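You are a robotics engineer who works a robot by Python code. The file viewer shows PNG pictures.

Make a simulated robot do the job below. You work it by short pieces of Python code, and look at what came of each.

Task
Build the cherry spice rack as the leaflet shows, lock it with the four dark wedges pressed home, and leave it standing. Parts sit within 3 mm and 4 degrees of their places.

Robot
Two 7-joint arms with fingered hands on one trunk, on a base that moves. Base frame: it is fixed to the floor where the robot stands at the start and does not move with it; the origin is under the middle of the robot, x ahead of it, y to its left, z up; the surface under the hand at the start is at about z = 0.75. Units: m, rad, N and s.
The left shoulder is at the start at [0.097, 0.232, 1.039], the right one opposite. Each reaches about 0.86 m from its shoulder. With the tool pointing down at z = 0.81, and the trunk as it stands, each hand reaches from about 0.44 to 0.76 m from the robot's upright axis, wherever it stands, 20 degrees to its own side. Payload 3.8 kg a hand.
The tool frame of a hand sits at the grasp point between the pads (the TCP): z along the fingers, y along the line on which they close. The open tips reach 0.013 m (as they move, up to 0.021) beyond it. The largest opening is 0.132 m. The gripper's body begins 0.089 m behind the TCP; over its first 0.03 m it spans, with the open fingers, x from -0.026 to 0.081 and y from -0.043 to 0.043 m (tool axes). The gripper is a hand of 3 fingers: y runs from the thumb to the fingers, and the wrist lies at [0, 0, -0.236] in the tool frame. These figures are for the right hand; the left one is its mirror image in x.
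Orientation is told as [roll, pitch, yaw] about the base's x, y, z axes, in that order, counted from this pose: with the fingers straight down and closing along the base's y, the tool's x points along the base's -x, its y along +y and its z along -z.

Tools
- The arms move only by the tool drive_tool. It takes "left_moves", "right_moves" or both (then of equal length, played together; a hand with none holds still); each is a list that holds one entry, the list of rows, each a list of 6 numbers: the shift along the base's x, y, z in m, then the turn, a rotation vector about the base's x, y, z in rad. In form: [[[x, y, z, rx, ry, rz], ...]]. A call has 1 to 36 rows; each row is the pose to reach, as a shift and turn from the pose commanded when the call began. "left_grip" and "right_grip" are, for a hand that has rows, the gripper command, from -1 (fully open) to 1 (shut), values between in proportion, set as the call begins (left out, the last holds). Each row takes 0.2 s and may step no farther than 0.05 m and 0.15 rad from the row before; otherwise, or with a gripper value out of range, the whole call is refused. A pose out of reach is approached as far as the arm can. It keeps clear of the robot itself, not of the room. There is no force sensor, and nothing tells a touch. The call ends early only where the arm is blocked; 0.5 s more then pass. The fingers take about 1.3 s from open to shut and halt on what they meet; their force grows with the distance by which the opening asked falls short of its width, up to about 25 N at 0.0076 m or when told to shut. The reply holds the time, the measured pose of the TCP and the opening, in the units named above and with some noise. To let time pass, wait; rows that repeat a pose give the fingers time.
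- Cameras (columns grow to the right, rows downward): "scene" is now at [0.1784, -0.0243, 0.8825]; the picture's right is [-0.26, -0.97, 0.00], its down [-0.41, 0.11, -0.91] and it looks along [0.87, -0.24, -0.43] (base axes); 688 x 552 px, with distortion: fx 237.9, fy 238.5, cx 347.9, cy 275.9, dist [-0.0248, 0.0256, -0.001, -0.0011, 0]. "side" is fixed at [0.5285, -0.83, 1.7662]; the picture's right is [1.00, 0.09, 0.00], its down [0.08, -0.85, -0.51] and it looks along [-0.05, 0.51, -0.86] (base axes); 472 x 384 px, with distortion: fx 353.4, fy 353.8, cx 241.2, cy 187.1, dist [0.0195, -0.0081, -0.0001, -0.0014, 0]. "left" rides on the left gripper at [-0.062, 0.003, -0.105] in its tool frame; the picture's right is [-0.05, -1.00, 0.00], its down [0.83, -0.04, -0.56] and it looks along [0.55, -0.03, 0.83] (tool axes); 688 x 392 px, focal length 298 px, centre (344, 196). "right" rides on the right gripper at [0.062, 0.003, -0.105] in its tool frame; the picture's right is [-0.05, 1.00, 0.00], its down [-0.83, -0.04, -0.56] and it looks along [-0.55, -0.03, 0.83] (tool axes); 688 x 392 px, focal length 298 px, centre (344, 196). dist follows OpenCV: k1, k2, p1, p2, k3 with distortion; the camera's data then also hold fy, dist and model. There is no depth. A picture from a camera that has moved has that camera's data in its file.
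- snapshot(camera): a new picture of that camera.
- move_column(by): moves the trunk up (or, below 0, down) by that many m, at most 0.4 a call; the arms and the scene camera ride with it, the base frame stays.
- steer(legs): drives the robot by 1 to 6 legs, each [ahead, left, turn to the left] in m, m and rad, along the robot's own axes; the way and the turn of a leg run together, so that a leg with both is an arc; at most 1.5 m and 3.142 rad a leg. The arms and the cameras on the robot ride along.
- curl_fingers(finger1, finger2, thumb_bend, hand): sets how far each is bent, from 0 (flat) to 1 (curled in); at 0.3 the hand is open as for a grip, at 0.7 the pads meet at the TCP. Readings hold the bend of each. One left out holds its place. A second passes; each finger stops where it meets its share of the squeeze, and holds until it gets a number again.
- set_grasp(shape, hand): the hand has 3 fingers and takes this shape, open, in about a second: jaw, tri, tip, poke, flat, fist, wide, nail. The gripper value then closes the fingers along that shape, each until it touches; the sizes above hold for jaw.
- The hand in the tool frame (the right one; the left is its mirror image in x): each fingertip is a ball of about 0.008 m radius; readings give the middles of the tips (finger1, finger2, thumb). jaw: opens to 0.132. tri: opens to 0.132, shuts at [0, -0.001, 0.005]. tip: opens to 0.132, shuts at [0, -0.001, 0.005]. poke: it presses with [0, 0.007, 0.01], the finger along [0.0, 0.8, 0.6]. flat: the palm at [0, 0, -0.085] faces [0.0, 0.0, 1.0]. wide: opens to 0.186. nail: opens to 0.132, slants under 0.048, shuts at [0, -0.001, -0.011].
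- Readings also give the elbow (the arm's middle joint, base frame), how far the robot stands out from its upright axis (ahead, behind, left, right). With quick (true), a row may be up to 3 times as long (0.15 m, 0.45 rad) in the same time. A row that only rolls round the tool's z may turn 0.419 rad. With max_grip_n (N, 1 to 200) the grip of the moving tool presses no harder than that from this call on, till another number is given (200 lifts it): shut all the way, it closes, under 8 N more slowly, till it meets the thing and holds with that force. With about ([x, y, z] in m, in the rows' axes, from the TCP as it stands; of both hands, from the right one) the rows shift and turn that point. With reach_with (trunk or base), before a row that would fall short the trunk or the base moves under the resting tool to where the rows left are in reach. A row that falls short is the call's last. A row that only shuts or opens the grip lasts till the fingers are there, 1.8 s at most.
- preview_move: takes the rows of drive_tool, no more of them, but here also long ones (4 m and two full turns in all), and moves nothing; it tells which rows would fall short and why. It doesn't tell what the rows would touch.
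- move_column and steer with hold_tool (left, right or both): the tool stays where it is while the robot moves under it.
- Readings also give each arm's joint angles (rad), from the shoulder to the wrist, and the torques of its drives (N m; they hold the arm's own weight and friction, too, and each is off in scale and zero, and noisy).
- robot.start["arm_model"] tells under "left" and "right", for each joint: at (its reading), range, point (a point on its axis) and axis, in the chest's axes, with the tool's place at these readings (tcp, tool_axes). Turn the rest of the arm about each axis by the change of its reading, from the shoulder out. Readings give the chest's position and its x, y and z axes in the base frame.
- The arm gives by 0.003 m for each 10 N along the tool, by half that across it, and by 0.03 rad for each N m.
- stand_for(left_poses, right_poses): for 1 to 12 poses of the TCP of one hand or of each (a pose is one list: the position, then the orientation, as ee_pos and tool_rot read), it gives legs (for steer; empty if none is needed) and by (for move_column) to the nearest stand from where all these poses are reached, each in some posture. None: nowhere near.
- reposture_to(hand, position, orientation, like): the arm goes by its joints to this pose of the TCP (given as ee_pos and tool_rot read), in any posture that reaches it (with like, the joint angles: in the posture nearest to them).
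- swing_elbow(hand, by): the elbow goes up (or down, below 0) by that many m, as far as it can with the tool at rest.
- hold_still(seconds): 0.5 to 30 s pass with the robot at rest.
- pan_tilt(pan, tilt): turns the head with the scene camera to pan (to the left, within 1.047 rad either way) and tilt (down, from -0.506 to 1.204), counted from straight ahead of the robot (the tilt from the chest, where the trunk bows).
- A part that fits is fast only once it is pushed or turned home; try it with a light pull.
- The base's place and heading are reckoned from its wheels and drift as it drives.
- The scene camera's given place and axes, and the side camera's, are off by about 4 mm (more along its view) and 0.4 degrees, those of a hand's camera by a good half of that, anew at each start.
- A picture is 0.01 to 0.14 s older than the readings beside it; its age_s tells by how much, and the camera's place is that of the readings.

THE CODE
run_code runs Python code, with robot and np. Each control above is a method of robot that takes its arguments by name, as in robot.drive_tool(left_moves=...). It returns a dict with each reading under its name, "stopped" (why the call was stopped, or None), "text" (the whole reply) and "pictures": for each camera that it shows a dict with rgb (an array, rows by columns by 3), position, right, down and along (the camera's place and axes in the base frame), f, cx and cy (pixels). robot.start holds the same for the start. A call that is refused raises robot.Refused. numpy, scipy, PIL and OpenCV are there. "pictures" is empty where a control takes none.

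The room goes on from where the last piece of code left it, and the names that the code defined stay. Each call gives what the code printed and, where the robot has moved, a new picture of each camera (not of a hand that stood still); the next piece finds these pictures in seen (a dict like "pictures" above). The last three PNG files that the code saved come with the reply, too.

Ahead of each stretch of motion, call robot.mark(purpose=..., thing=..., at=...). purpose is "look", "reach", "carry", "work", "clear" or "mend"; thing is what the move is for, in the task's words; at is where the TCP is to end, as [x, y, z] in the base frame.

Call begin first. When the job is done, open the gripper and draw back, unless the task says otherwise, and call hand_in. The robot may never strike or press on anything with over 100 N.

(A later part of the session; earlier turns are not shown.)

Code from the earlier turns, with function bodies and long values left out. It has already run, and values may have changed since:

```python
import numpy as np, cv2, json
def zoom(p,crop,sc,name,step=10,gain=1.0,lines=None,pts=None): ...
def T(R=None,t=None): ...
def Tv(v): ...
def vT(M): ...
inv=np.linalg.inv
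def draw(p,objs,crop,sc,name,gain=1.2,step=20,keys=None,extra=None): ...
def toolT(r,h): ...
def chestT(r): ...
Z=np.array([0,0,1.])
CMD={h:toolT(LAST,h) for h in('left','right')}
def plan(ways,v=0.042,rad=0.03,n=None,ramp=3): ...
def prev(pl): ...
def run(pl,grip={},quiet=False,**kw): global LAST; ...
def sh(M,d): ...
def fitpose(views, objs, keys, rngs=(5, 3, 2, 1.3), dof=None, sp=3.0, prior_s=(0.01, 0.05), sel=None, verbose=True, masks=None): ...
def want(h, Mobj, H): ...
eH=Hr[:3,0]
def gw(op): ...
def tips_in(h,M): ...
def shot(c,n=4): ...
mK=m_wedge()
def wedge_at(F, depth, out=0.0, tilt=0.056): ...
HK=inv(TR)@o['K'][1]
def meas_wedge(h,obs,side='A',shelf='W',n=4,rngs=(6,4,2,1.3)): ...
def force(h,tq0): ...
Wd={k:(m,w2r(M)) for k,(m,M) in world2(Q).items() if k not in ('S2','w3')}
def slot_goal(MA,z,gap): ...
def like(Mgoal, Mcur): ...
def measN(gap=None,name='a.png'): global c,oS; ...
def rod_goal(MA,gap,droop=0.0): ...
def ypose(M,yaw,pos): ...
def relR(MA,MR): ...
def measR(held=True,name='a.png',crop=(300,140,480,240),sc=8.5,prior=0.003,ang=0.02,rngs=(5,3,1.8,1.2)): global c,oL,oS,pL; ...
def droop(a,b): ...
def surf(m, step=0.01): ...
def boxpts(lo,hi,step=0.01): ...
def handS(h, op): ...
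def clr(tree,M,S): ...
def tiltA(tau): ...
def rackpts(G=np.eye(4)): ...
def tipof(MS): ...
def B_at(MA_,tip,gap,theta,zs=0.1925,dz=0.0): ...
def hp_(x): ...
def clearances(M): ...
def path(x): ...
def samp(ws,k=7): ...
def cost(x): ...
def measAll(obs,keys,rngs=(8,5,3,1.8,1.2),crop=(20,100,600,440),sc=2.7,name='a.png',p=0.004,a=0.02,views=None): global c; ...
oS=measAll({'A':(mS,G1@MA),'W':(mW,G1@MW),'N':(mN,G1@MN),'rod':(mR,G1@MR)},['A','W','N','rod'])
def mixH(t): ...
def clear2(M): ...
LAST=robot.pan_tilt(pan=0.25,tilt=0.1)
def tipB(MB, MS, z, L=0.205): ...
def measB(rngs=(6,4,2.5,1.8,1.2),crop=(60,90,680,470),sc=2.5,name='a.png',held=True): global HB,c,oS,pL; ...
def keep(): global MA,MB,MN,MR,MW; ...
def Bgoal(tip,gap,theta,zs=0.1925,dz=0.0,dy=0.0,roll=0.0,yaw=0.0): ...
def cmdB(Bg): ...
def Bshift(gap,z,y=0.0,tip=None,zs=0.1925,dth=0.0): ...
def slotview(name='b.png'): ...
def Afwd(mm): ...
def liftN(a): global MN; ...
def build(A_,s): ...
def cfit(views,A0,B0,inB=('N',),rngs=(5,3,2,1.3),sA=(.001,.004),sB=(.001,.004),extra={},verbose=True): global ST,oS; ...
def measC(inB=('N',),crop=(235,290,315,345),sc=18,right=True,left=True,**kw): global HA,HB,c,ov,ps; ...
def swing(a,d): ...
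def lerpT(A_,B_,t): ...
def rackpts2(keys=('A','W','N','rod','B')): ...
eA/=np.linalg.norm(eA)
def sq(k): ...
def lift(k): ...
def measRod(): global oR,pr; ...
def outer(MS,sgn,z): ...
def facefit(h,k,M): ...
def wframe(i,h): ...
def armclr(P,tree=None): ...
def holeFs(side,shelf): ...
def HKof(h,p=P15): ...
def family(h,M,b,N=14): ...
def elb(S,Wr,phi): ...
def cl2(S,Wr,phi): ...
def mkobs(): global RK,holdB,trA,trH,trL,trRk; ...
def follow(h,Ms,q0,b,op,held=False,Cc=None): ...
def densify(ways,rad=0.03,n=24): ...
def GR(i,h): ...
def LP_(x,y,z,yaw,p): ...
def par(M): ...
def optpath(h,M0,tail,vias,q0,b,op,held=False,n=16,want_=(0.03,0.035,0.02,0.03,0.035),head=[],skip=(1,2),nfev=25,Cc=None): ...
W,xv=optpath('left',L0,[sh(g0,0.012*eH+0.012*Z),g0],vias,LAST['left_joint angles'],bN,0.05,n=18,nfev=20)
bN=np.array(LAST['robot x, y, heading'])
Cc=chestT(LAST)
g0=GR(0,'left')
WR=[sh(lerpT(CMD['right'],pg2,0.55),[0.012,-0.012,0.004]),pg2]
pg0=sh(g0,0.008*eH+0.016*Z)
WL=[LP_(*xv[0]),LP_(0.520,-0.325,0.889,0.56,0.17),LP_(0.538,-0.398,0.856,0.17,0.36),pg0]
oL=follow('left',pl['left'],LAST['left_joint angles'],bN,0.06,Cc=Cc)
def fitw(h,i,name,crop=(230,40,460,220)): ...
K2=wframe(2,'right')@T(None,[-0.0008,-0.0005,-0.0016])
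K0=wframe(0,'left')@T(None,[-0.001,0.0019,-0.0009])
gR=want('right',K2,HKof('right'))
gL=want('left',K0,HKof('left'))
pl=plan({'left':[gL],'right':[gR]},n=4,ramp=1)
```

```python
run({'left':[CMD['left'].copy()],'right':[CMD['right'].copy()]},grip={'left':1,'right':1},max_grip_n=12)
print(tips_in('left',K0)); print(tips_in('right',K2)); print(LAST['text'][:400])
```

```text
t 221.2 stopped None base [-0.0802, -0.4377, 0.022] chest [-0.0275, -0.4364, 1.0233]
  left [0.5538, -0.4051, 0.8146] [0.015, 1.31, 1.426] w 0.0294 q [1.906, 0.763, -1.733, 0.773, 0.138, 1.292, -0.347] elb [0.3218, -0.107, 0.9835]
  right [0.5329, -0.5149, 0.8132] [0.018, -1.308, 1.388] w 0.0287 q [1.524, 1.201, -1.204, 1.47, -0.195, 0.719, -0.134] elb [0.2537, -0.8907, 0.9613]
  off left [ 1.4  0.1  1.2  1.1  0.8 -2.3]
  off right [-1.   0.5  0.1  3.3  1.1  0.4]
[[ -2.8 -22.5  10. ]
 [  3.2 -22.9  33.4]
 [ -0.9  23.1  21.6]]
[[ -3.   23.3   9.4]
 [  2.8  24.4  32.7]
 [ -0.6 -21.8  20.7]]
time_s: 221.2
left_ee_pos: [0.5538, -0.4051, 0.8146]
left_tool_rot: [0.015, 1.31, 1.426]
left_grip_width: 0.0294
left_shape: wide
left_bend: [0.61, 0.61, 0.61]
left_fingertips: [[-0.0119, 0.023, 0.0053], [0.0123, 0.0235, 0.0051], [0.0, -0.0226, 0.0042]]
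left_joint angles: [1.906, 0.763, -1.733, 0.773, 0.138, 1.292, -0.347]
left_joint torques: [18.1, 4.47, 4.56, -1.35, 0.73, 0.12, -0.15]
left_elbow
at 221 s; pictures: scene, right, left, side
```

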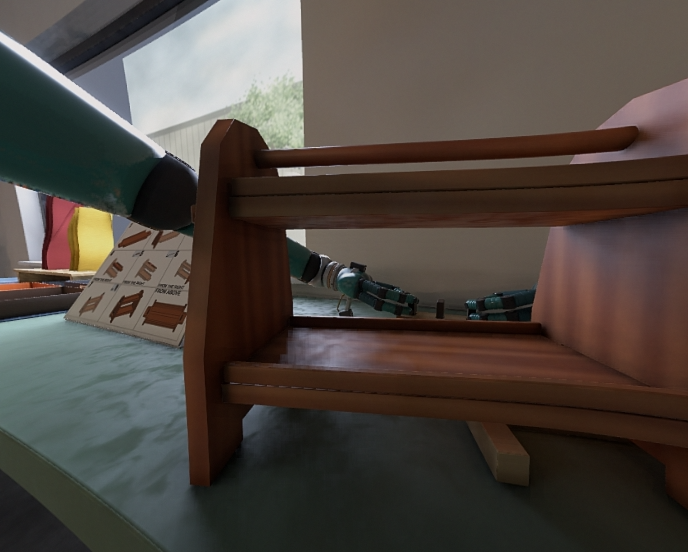

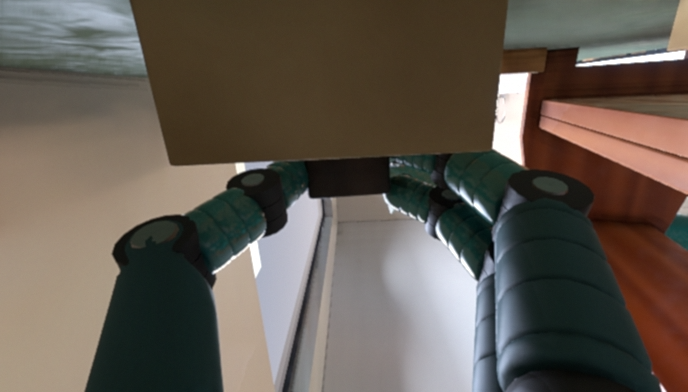

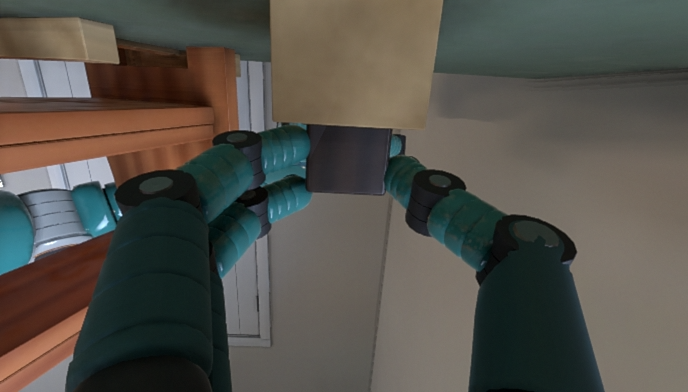

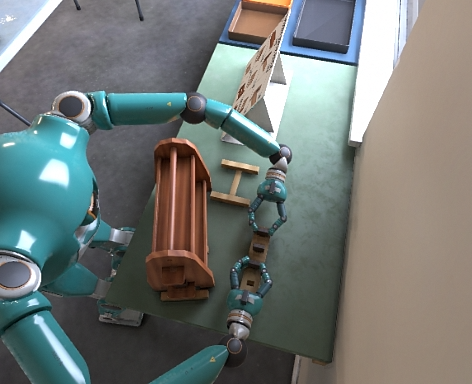

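```python
dzL=[0.005,0.015,0.029,0.043,0.052,0.054,0.054]; dzR=[0,0,0.005,0.016,0.032,0.046,0.054]
robot.mark(purpose='carry',thing='two dark wedges',at=[float(v) for v in CMD['left'][:3,3]+0.054*Z])
run({'left':[sh(CMD['left'],d*Z) for d in dzL],'right':[sh(CMD['right'],d*Z) for d in dzR]})
HKs={}
for h,nm in (('right','a.png'),('left','b.png')):
    p=shot(h,5); ob={'K':(mK,toolT(LAST,h)@HKof(h))}
    o=fitpose([p],ob,['K'],rngs=(6,4,2,1.3),dof=[[.002,.002,.002,.03,.03,.01]])
    HKs[h]=inv(toolT(LAST,h))@o['K'][1]; print(h,'in-hand change',(vT(inv(HKof(h))@HKs[h])*1000).round(1))
    draw(p,o,(270,10,430,210),5,nm,gain=2.5)
```

```text
t 223.1 stopped None base [-0.0802, -0.4377, 0.022] chest [-0.0283, -0.436, 1.0225]
  left [0.5519, -0.4039, 0.8672] [0.013, 1.31, 1.424] w 0.0293 q [2.014, 0.84, -1.778, 0.89, 0.176, 1.26, -0.291] elb [0.32, -0.0916, 1.0232]
  right [0.5324, -0.516, 0.868] [0.018, -1.308, 1.388] w 0.0287 q [1.644, 1.281, -1.25, 1.541, -0.176, 0.709, -0.042] elb [0.2515, -0.8978, 0.995]
  off left [-0.5  1.3 -0.2  1.   0.3 -2.3]
  off right [-1.5 -0.6  0.9  3.3  1.1  0.4]
 fit 0:K n139 0.48  dx [ -1.3   0.6   0.3 -23.3  -5.6  -0.3]
right in-hand change [ -1.3   0.6   0.3 -23.3  -5.6  -0.3]
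 fit 0:K n153 0.41  dx [ -1.    1.1  -0.3  15.1 -16.3  -0.1]
left in-hand change [ -1.    1.1  -0.3  15.1 -16.3  -0.1]
at 223 s; pictures: scene, right, left, side, a.png, b.png
```

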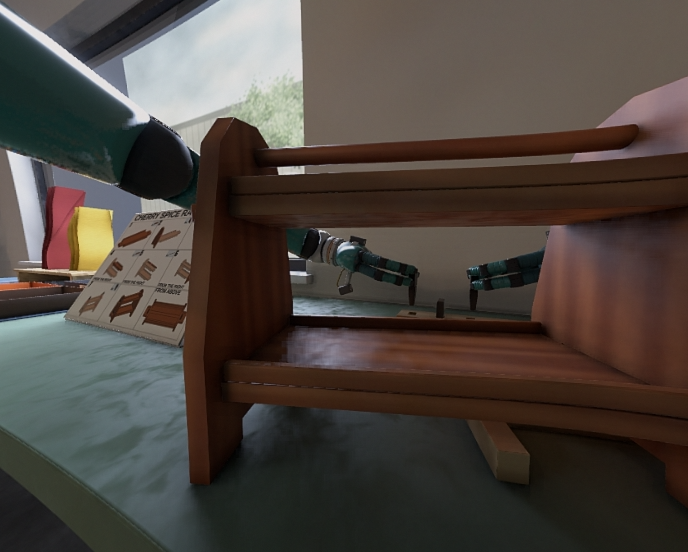

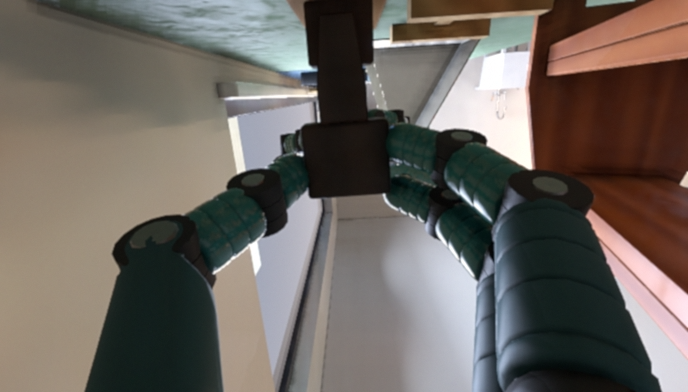

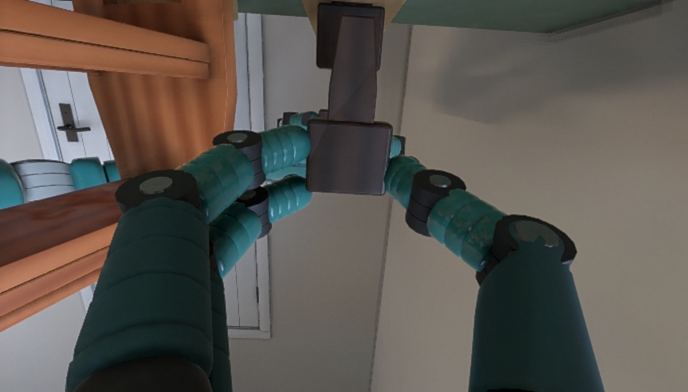

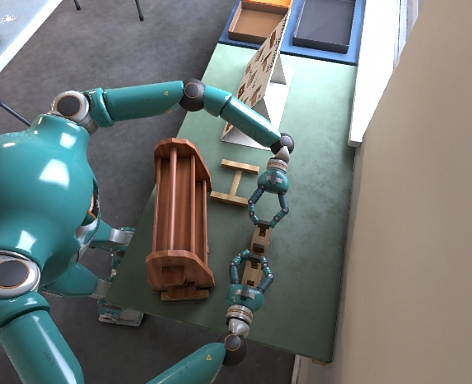

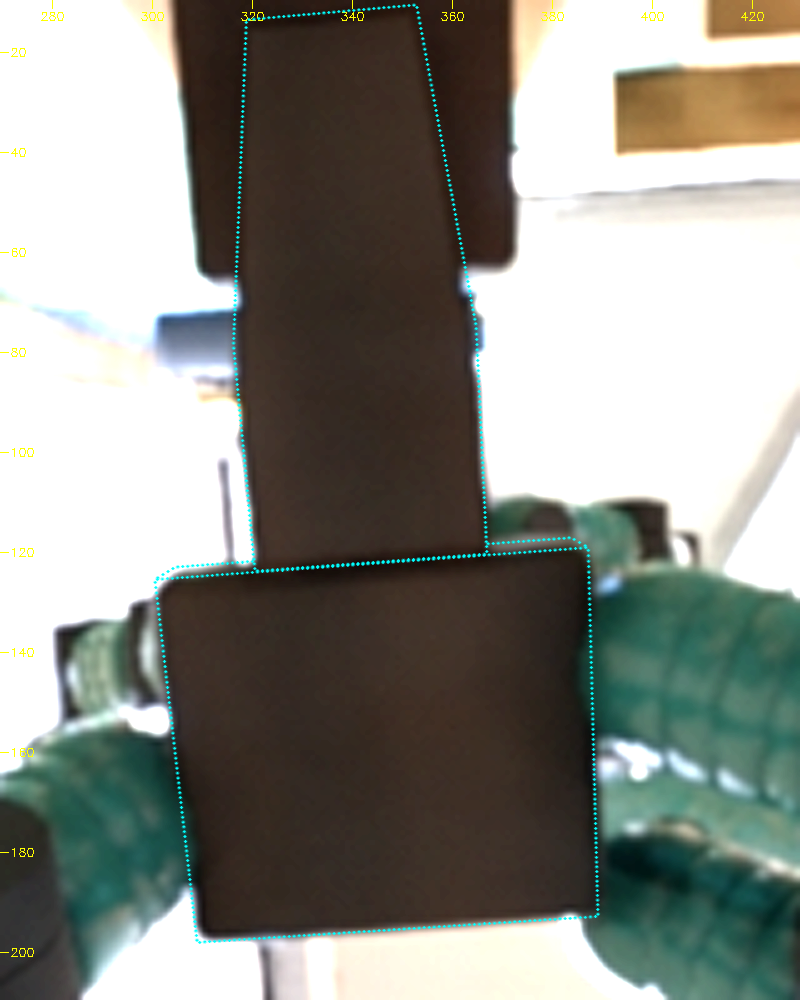

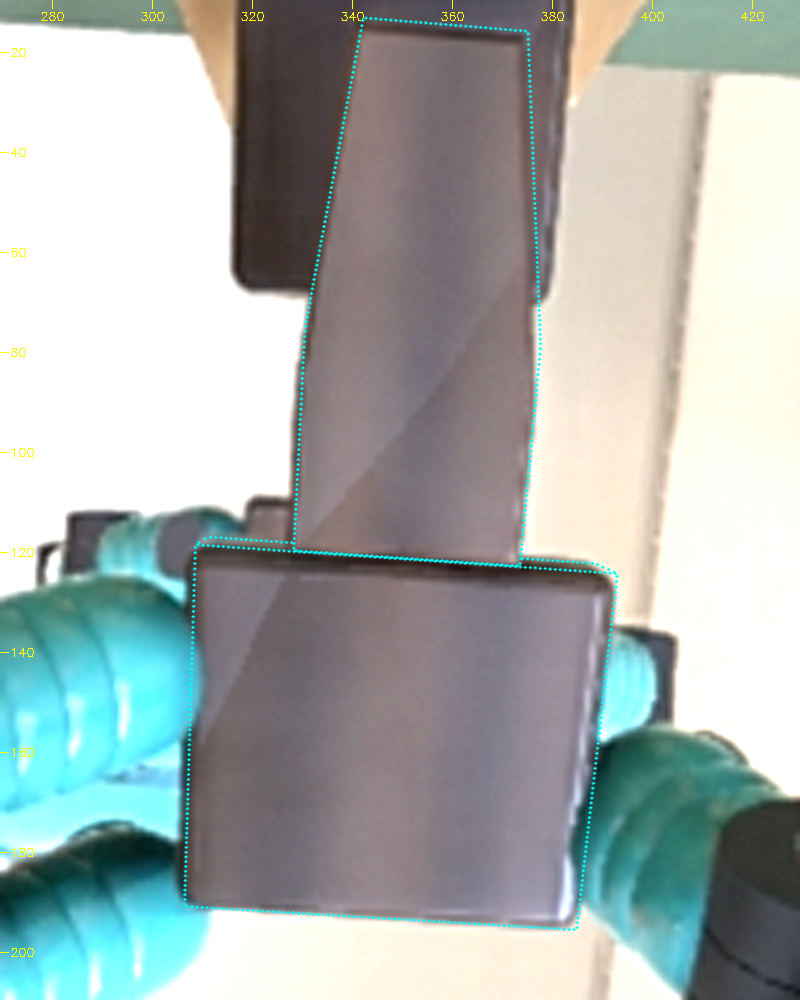

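```python
ps=shot('scene',24)
ob={'KL':(mK,toolT(LAST,'left')@HKs['left']),'KR':(mK,toolT(LAST,'right')@HKs['right'])}
zoom(ps,(395,255,495,325),12,'a.png',step=10,gain=2.2)
draw(ps,ob,(395,255,495,325),12,'b.png',gain=2.2)
```

```text
at 223 s; pictures: a.png, b.png
```

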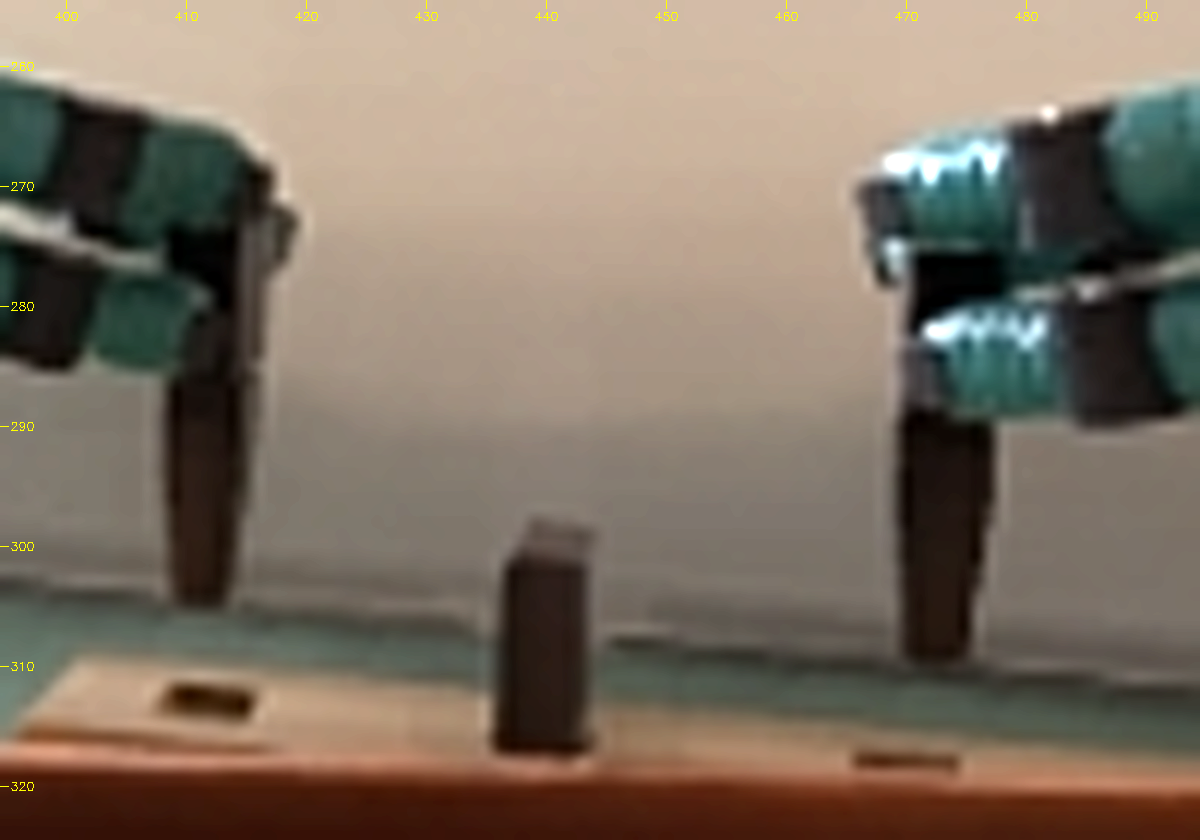

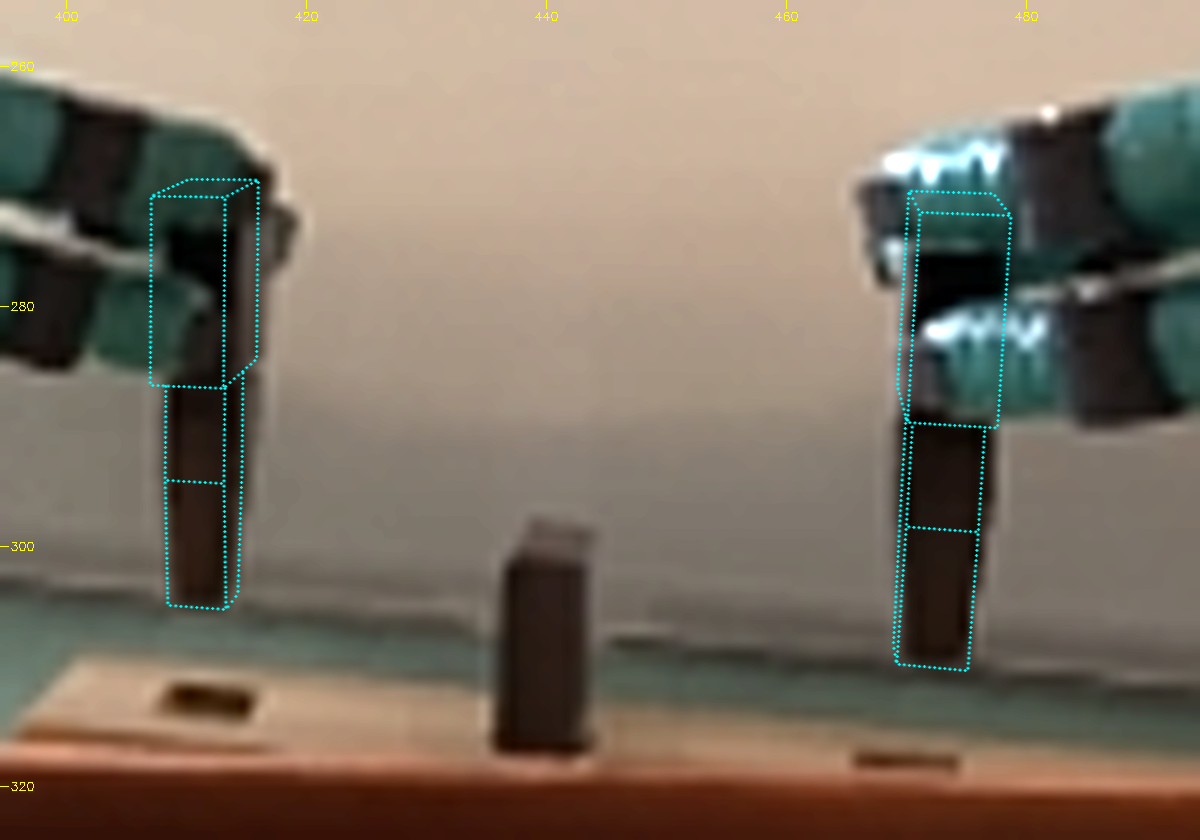

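```python
HKs['right']=HKof('right')@Tv([-0.0005,0.0006,0.0003,-0.023,-0.005,0]); HKs['left']=HKof('left')@Tv([-0.0005,0.0011,-0.0003,0.015,-0.010,0])
FAu=holeFs('A','N'); FBl=holeFs('B','W'); FBu=holeFs('B','N')
preR=wedge_at(FAu,-0.008,out=0.004)@inv(HKs['right']); preL=wedge_at(FBl,-0.008,out=0.004)@inv(HKs['left'])
Cc=chestT(LAST)
WL=[LP_(0.541,-0.396,0.878,0.0,0.42),LP_(0.52,-0.328,0.889,0.32,0.45),LP_(0.431,-0.193,0.885,0.45,0.376),LP_(0.365,-0.182,0.883,0.328,0.323),sh(preL,0.025*eA+0.003*Z),preL]
m1=lerpT(CMD['right'],preR,0.45); m1[:3,3]=[0.47,-0.60,0.96]; m2=lerpT(CMD['right'],preR,0.85); m2[:3,3]=[0.385,-0.632,1.017]
WR=[m1,m2,sh(preR,-0.022*eA+0.003*Z),preR]
pl=plan({'left':WL,'right':WR},v=0.03,rad=0.025)
oL=follow('left',pl['left'],LAST['left_joint angles'],bN,0.033,True,Cc=Cc); oR=follow('right',pl['right'],LAST['right_joint angles'],bN,0.033,True,Cc=Cc)
print(np.c_[oL[:,:6],oR[:,[0,2,5]]]); print(oL[-1,7:],oR[-1,7:]); prev(pl)
```

```text
[[0.124 0.104 0.018 0.071 0.035 0.    0.044 0.019 0.   ]
 [0.121 0.096 0.02  0.083 0.035 0.    0.04  0.025 0.   ]
 [0.118 0.085 0.023 0.1   0.037 0.    0.036 0.035 0.   ]
 [0.114 0.073 0.027 0.108 0.04  0.    0.033 0.046 0.   ]
 [0.109 0.056 0.031 0.114 0.039 0.    0.033 0.057 0.   ]
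 [0.104 0.042 0.041 0.118 0.038 0.    0.034 0.068 0.   ]
 [0.092 0.037 0.056 0.119 0.04  0.    0.035 0.08  0.   ]
 [0.077 0.036 0.059 0.121 0.039 0.    0.036 0.092 0.   ]
 [0.06  0.038 0.056 0.125 0.041 0.    0.038 0.104 0.   ]
 [0.042 0.048 0.056 0.131 0.051 0.    0.037 0.117 0.   ]
 [0.03  0.053 0.062 0.14  0.067 0.    0.033 0.131 0.   ]
 [0.031 0.046 0.073 0.153 0.087 0.    0.029 0.145 0.   ]
 [0.036 0.041 0.066 0.17  0.106 0.    0.029 0.159 0.   ]
 [0.034 0.05  0.061 0.176 0.122 0.    0.031 0.175 0.   ]
 [0.031 0.065 0.061 0.176 0.137 0.    0.018 0.19  0.   ]
 [0.032 0.081 0.072 0.176 0.149 0.    0.009 0.203 0.   ]
 [0.014 0.099 0.074 0.176 0.158 0.    0.009 0.208 0.   ]
 [0.011 0.117 0.075 0.176 0.166 0.    0.009 0.209 0.   ]
 [0.01  0.128 0.074 0.176 0.168 0.    0.009 0.208 0.   ]
 [0.009 0.133 0.073 0.176 0.166 0.    0.008 0.207 0.   ]
 [0.003 0.134 0.072 0.17  0.164 0.    0.004 0.206 0.   ]]
[ 2.108  2.021 -2.108  2.246  0.132  0.807 -0.571  0.032  0.115  1.096] [ 1.675  1.821 -1.129  1.959  0.026  1.12  -0.002  0.123 -0.97   1.094]
21 rows: every row is in reach
left fingertips at the last pose, as now bent (base frame): [[0.264, -0.239, 0.869], [0.265, -0.244, 0.892], [0.31, -0.234, 0.88]]
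right fingertips at the last pose, as now bent (base frame): [[0.322, -0.6, 1.004], [0.322, -0.595, 1.028], [0.366, -0.591, 1.015]]
at 223 s; pictures: scene, side
```

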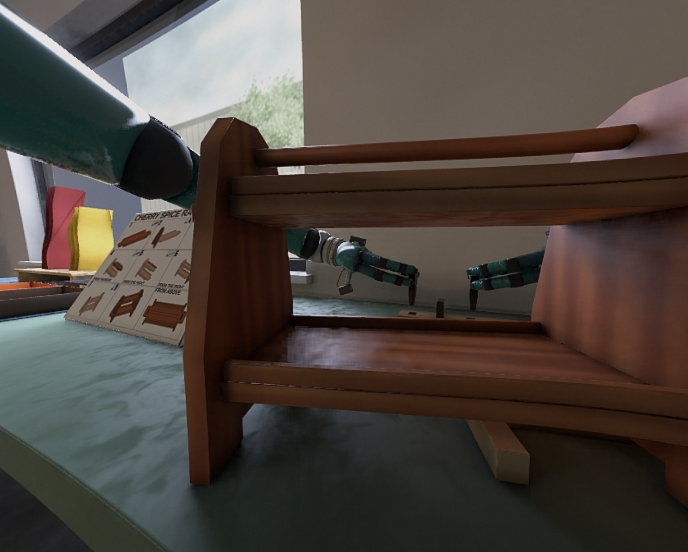

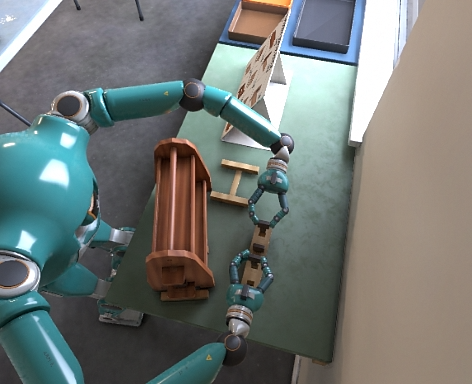

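```python
preR=wedge_at(FAu,-0.008,out=0.0048)@inv(HKs['right']); preL=wedge_at(FBl,-0.008,out=0.0052)@inv(HKs['left'])
WL[-2:]=[sh(preL,0.025*eA+0.004*Z),preL]; WR[-2:]=[sh(preR,-0.022*eA+0.004*Z),preR]
pl=plan({'left':WL,'right':WR},v=0.03,rad=0.025)
robot.mark(purpose='carry',thing='two dark wedges to the tenon holes',at=[float(v) for v in preL[:3,3]])
run(pl)
def measK(h,side,shelf,name,crop=(200,0,500,230)):
    global HK
    HK=HKs[h]; p,o,F=meas_wedge(h,{k:oS[k] for k in oS},side,shelf,n=5)
    draw(p,o,crop,4,name,gain=2.0 if h=='right' else 1.3); return p,o,F
pR,oR_,FR=measK('right','A','N','a.png'); pL,oL_,FL=measK('left','B','W','b.png')
print('hole shift',(vT(inv(FAu)@FR)*1000).round(1),(vT(inv(FBl)@FL)*1000).round(1))
```

```text
t 227.8 stopped None base [-0.0803, -0.4377, 0.022] chest [-0.0276, -0.4362, 1.0195]
  left [0.2868, -0.2313, 0.8815] [0.048, 1.35, 1.77] w 0.029 q [2.028, 2.03, -2.014, 2.251, 0.138, 0.815, -0.562] elb [0.0338, 0.1124, 1.0955]
  right [0.3451, -0.599, 1.0166] [0.114, -1.36, 1.619] w 0.0286 q [1.621, 1.826, -1.056, 1.96, 0.024, 1.124, 0.014] elb [0.1244, -0.9711, 1.09]
  off left [ 0.1  1.8  0.1  1.8  0.7 -2. ]
  off right [-1.2 -0.   0.4  2.   0.5  1. ]
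 fit 0:A n139 0.09 | 0:K n129 0.44  dx [ 0.1 -0.7 -1.1  0.4 -0.   0.1 -0.1 -0.3  0.2 -8.3 -1.6  0.2]
tip in hole frame [-4.9 -0.2  9.7] [-0.44 -3.42  0.06] in-hand change [-0.1 -0.3  0.2 -8.3 -1.6  0.2]
 fit 0:B n316 0.12 | 0:W n3 0.49 | 0:K n177 0.36  dx [ 1.5 -0.6  0.1  4.3  2.  -1.3 -0.1  0.1 -0.1 16.1 -7.  -0.1]
tip in hole frame [-5.6  0.1  7.9] [ 1.15 -3.39 -0.06] in-hand change [-0.1  0.1 -0.1 16.1 -7.  -0.1]
hole shift [-0.1  0.8 -1.1 -0.4  0.   0.1] [-1.7  0.9  0.  -4.3 -2.  -1.3]
at 228 s; pictures: scene, right, left, side, a.png, b.png
```

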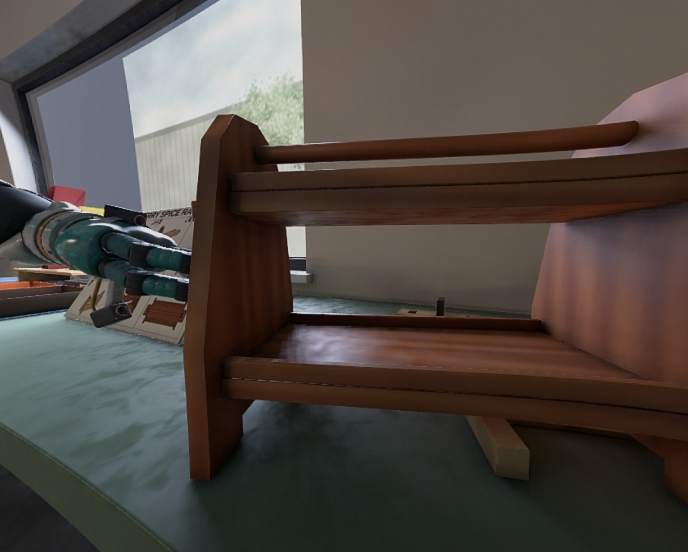

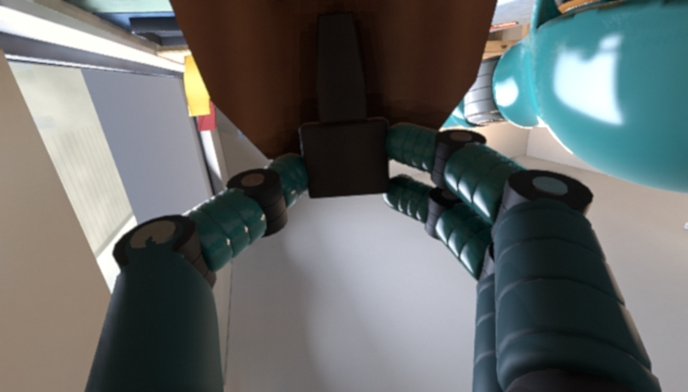

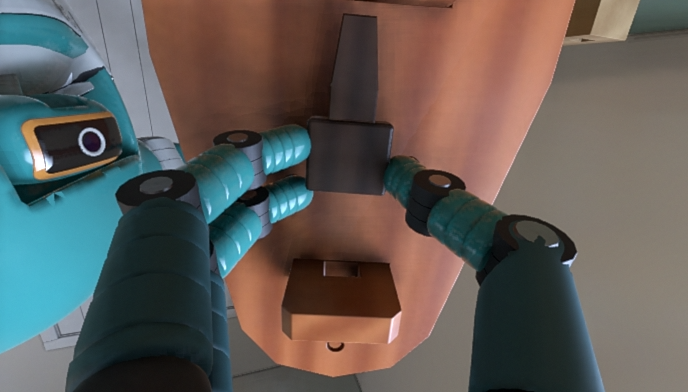

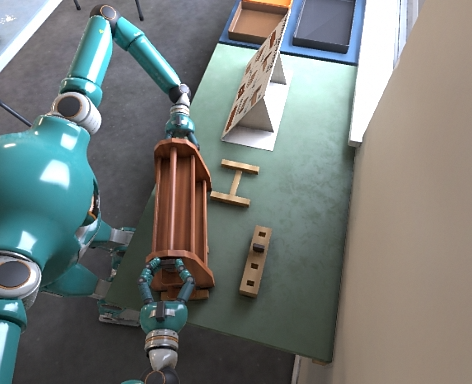

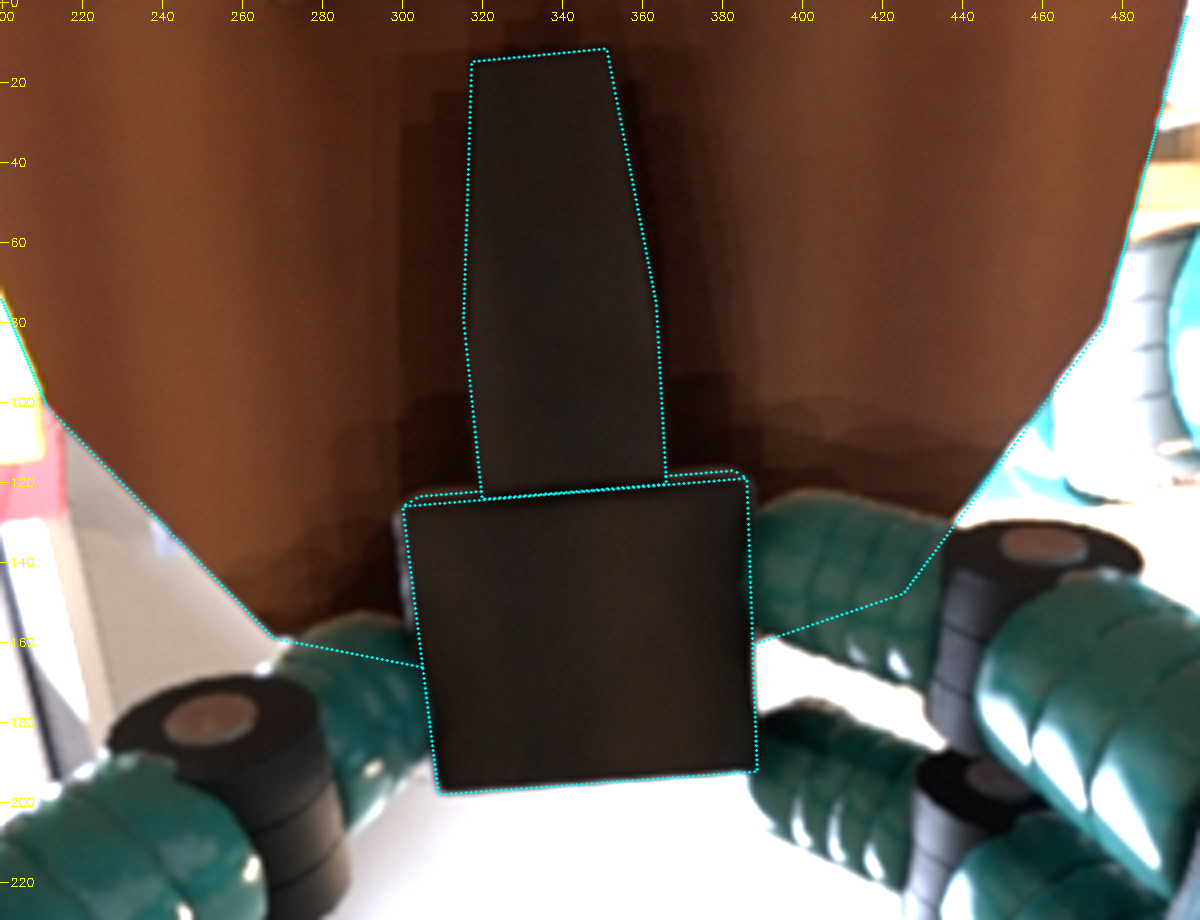

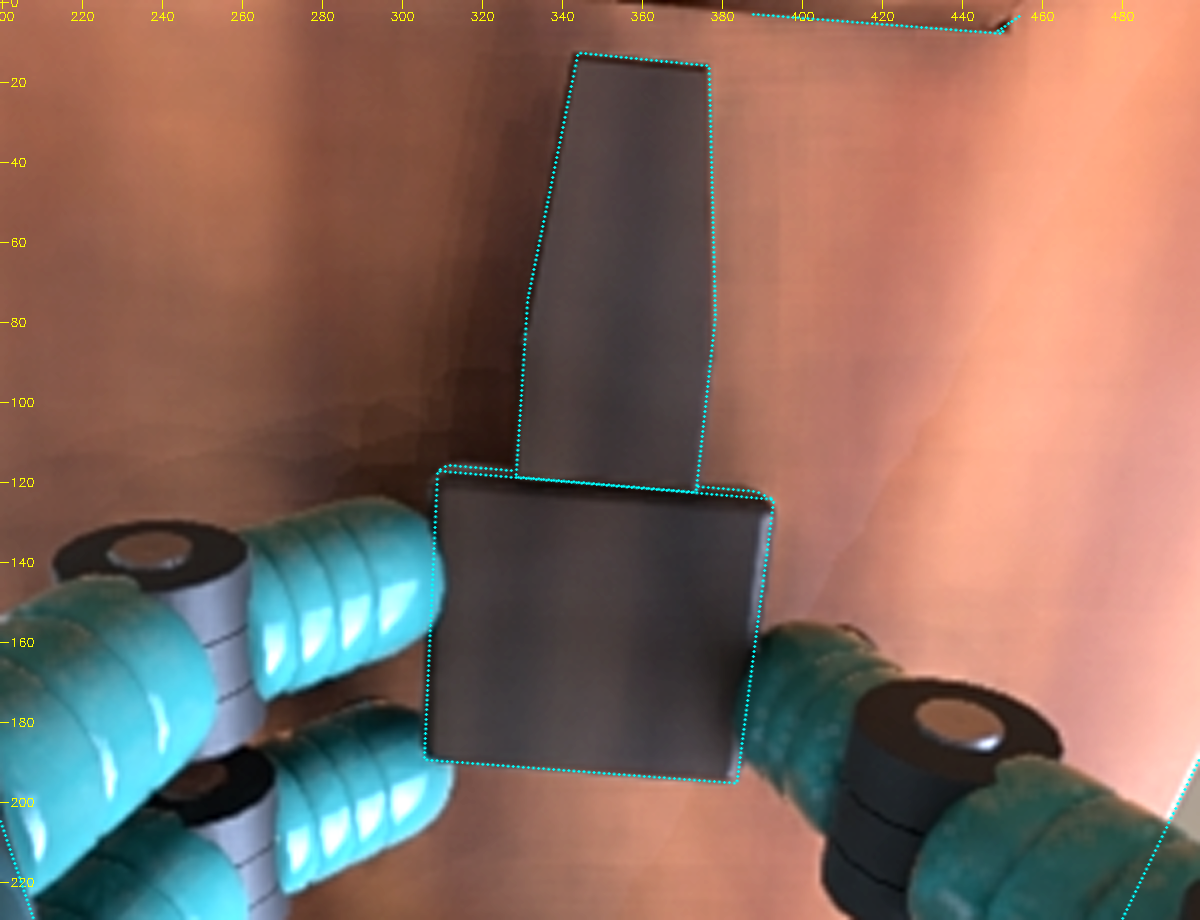

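```python
HKs['right']=inv(toolT(LAST,'right'))@oR_['K'][1]; HKs['left']=inv(toolT(LAST,'left'))@oL_['K'][1]
FR_=FR.copy(); FL_=lerpT(FBl,FL,0.8)
def ins(h,F,steps): return [want(h,wedge_at(F,d,out=o_,tilt=t_),HKs[h]) for d,o_,t_ in steps]
st=[(-0.006,0.003,0.06),(-0.004,0.0012,0.065),(-0.001,0.0008,0.07),(0.003,0.0008,0.07),(0.007,0.0008,0.075),(0.010,0.0008,0.08)]
tq={h:np.array(LAST[h+'_joint torques']) for h in ('left','right')}
pl={'right':ins('right',FR_,st),'left':ins('left',FL_,st)}
robot.mark(purpose='carry',thing='two dark wedges into the tenon holes',at=[float(v) for v in pl['left'][-1][:3,3]])
run(pl)
print(force('right',tq['right']),force('left',tq['left']))
pR,oR_,FR=measK('right','A','N','a.png'); pL,oL_,FL=measK('left','B','W','b.png')
print('hole shift',(vT(inv(FAu)@FR)*1000).round(1),(vT(inv(FBl)@FL)*1000).round(1))
```

```text
t 229.4 stopped None base [-0.0802, -0.4377, 0.022] chest [-0.0277, -0.4361, 1.0195]
  right [0.3447, -0.595, 0.9976] [0.182, -1.375, 1.556] w 0.0287 q [1.58, 1.808, -1.073, 1.969, 0.038, 1.108, -0.042] elb [0.1264, -0.9678, 1.0824]
  left [0.2886, -0.2364, 0.8639] [0.136, 1.375, 1.853] w 0.0292 q [1.993, 1.962, -2.056, 2.22, 0.218, 0.822, -0.679] elb [0.0519, 0.1139, 1.0903]
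  off right [-1.3  0.2  1.2 -2.   3.7  5.1]
  off left [ 0.3  1.2  0.6 -3.7 -3.4 -5.1]
[-1.1 -0.6  0. ] [ 0.2 -4.9 -3.1]
 fit 0:A n208 0.14 | 0:N n93 0.25 | 0:K n93 0.36  dx [-0.4 -0.6 -2.  -0.5 -1.2  1.4  0.  -0.2 -0.5  2.   0.6  0.1]
tip in hole frame [-0.6  0.5 -8.7] [ 0.27 -4.42  0.16] in-hand change [ 0.  -0.2 -0.5  2.   0.6  0.1]
 fit 0:B n300 0.13 | 0:W n150 0.26 | 0:K n143 0.35  dx [-0.7 -0.2  0.2  2.8  6.1 -3.1 -0.1  0.2 -0.1  7.5 -7.1 -0.2]
tip in hole frame [-0.5  1.  -9.5] [ 0.57 -5.08 -0.08] in-hand change [-0.1  0.2 -0.1  7.5 -7.1 -0.2]
hole shift [ 0.6  0.5 -2.   0.5  1.2  1.4] [ 0.3  0.4  0.1 -2.8 -6.1 -3.1]
at 229 s; pictures: scene, right, left, side, a.png, b.png
```

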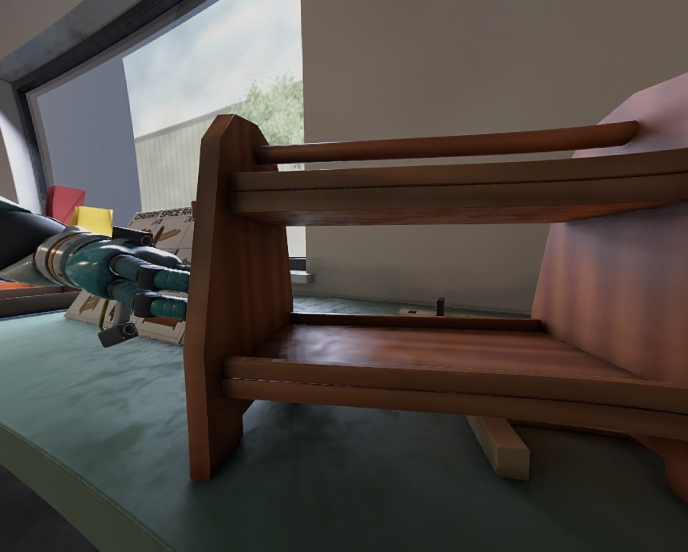

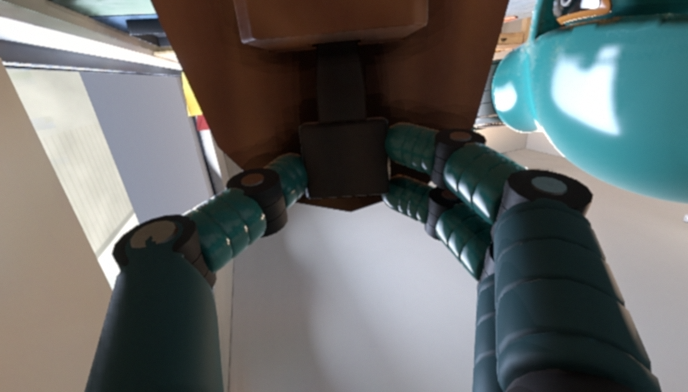

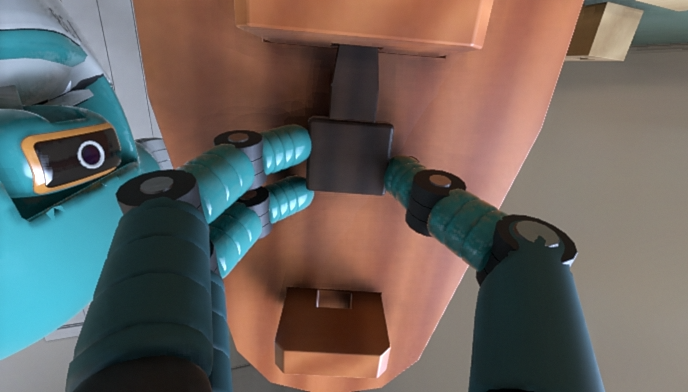

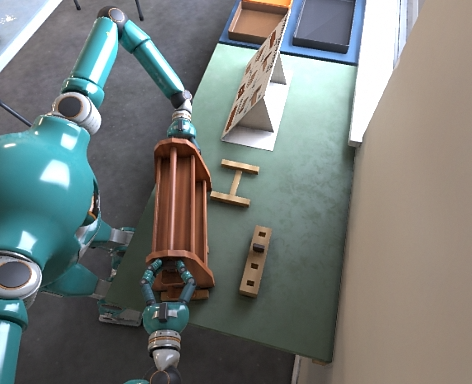

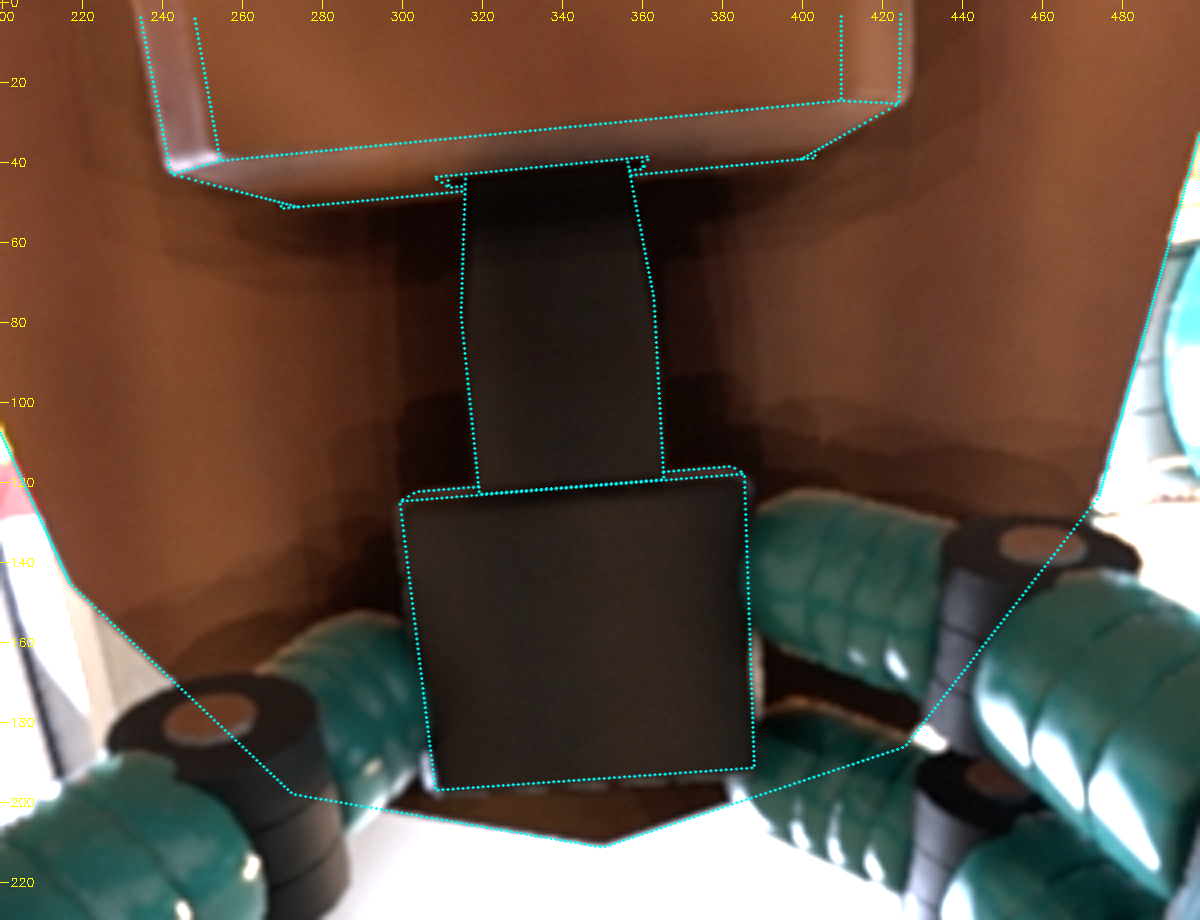

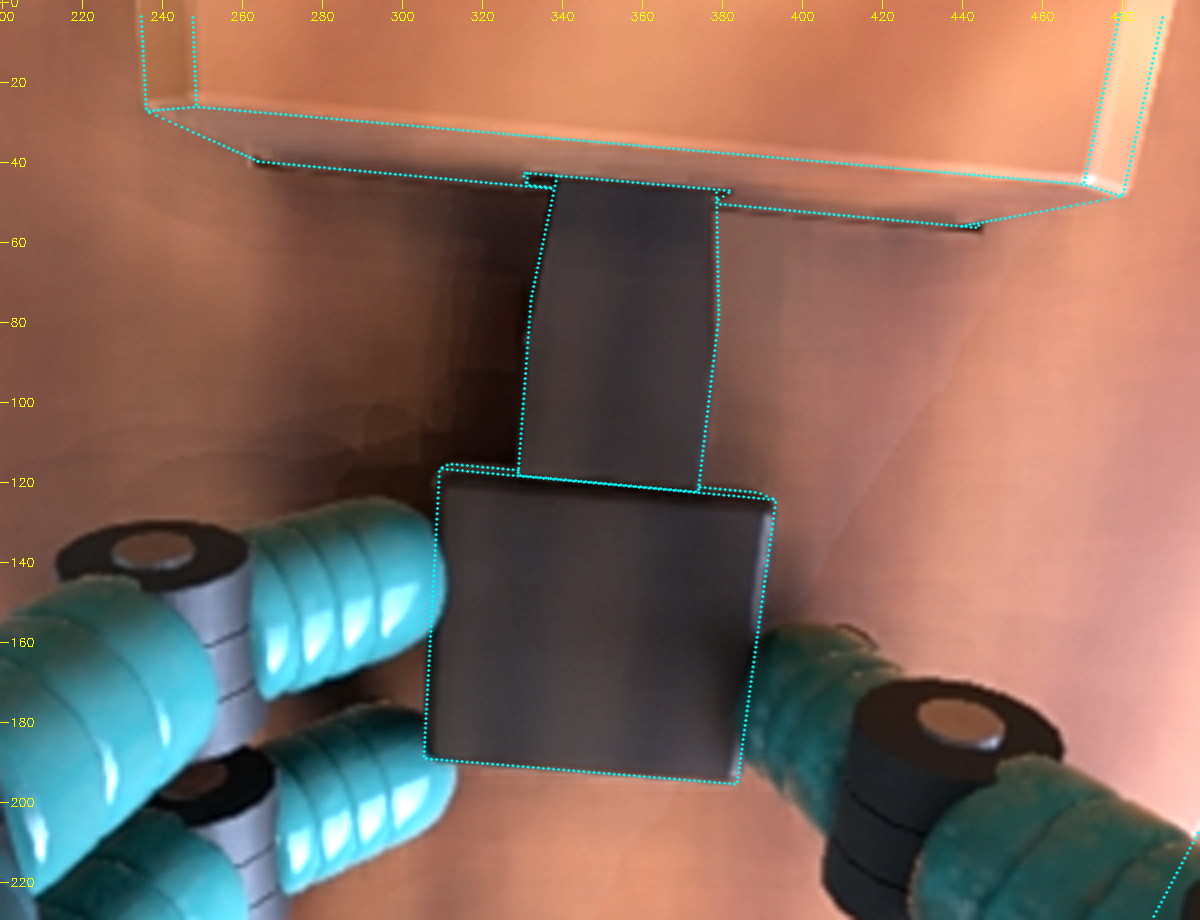

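```python
HKs['right']=inv(toolT(LAST,'right'))@oR_['K'][1]; HKs['left']=inv(toolT(LAST,'left'))@oL_['K'][1]
FR_=FR.copy(); FL_=FL.copy()
st=[(0.013,0.0011,0.08),(0.018,0.0011,0.08),(0.021,0.0011,0.08)]
pl={'right':ins('right',FR_,st),'left':ins('left',FL_,st)}
run(pl); print(force('right',tq['right']),force('left',tq['left']))
print(tips_in('right',FR_),tips_in('left',FL_))
robot.mark(purpose='clear',thing='two dark wedges',at=[float(v) for v in CMD['left'][:3,3]])
run({h:[CMD[h].copy()] for h in ('left','right')},grip={'left':gw(0.052),'right':gw(0.052)})
```

```text
t 230.3 stopped None base [-0.0803, -0.4377, 0.022] chest [-0.0279, -0.4359, 1.0195]
  right [0.3441, -0.5936, 0.9859] [0.144, -1.381, 1.585] w 0.0286 q [1.651, 1.808, -1.196, 1.977, 0.054, 1.093, -0.105] elb [0.1259, -0.9686, 1.0869]
  left [0.2895, -0.2364, 0.8529] [0.19, 1.366, 1.908] w 0.0297 q [1.976, 1.937, -2.068, 2.208, 0.234, 0.815, -0.705] elb [0.0569, 0.1121, 1.0901]
  off right [-1.9  0.6  1.8  0.4  0.7 -0. ]
  off left [ 1.3  2.9  0.9 -5.5 -1.6 -3.6]
[-1.3  2.6 -2.5] [ 0.9 -6.1 -2.8]
[[ -6.   22.3  25.4]
 [ -2.6  23.1  49. ]
 [ -5.2 -22.5  36. ]] [[ -8.1 -21.6  25.3]
 [ -3.3 -21.1  49.5]
 [ -6.3  23.3  36. ]]
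t 231.8 stopped None base [-0.0802, -0.4377, 0.022] chest [-0.0282, -0.4354, 1.019]
  left [0.2918, -0.2358, 0.8518] [0.189, 1.359, 1.912] w 0.0522 q [1.976, 1.936, -2.066, 2.206, 0.234, 0.808, -0.702] elb [0.0569, 0.1121, 1.0901]
  right [0.3469, -0.5951, 0.9848] [0.148, -1.38, 1.58] w 0.0548 q [1.651, 1.806, -1.196, 1.976, 0.051, 1.093, -0.103] elb [0.1259, -0.9686, 1.0869]
  off left [ 3.6  3.5 -0.2  1.2  0.6  1.4]
  off right [ 0.9 -0.9  0.7 -0.6  1.4 -1.1]
at 232 s; pictures: scene, right, left, side
```

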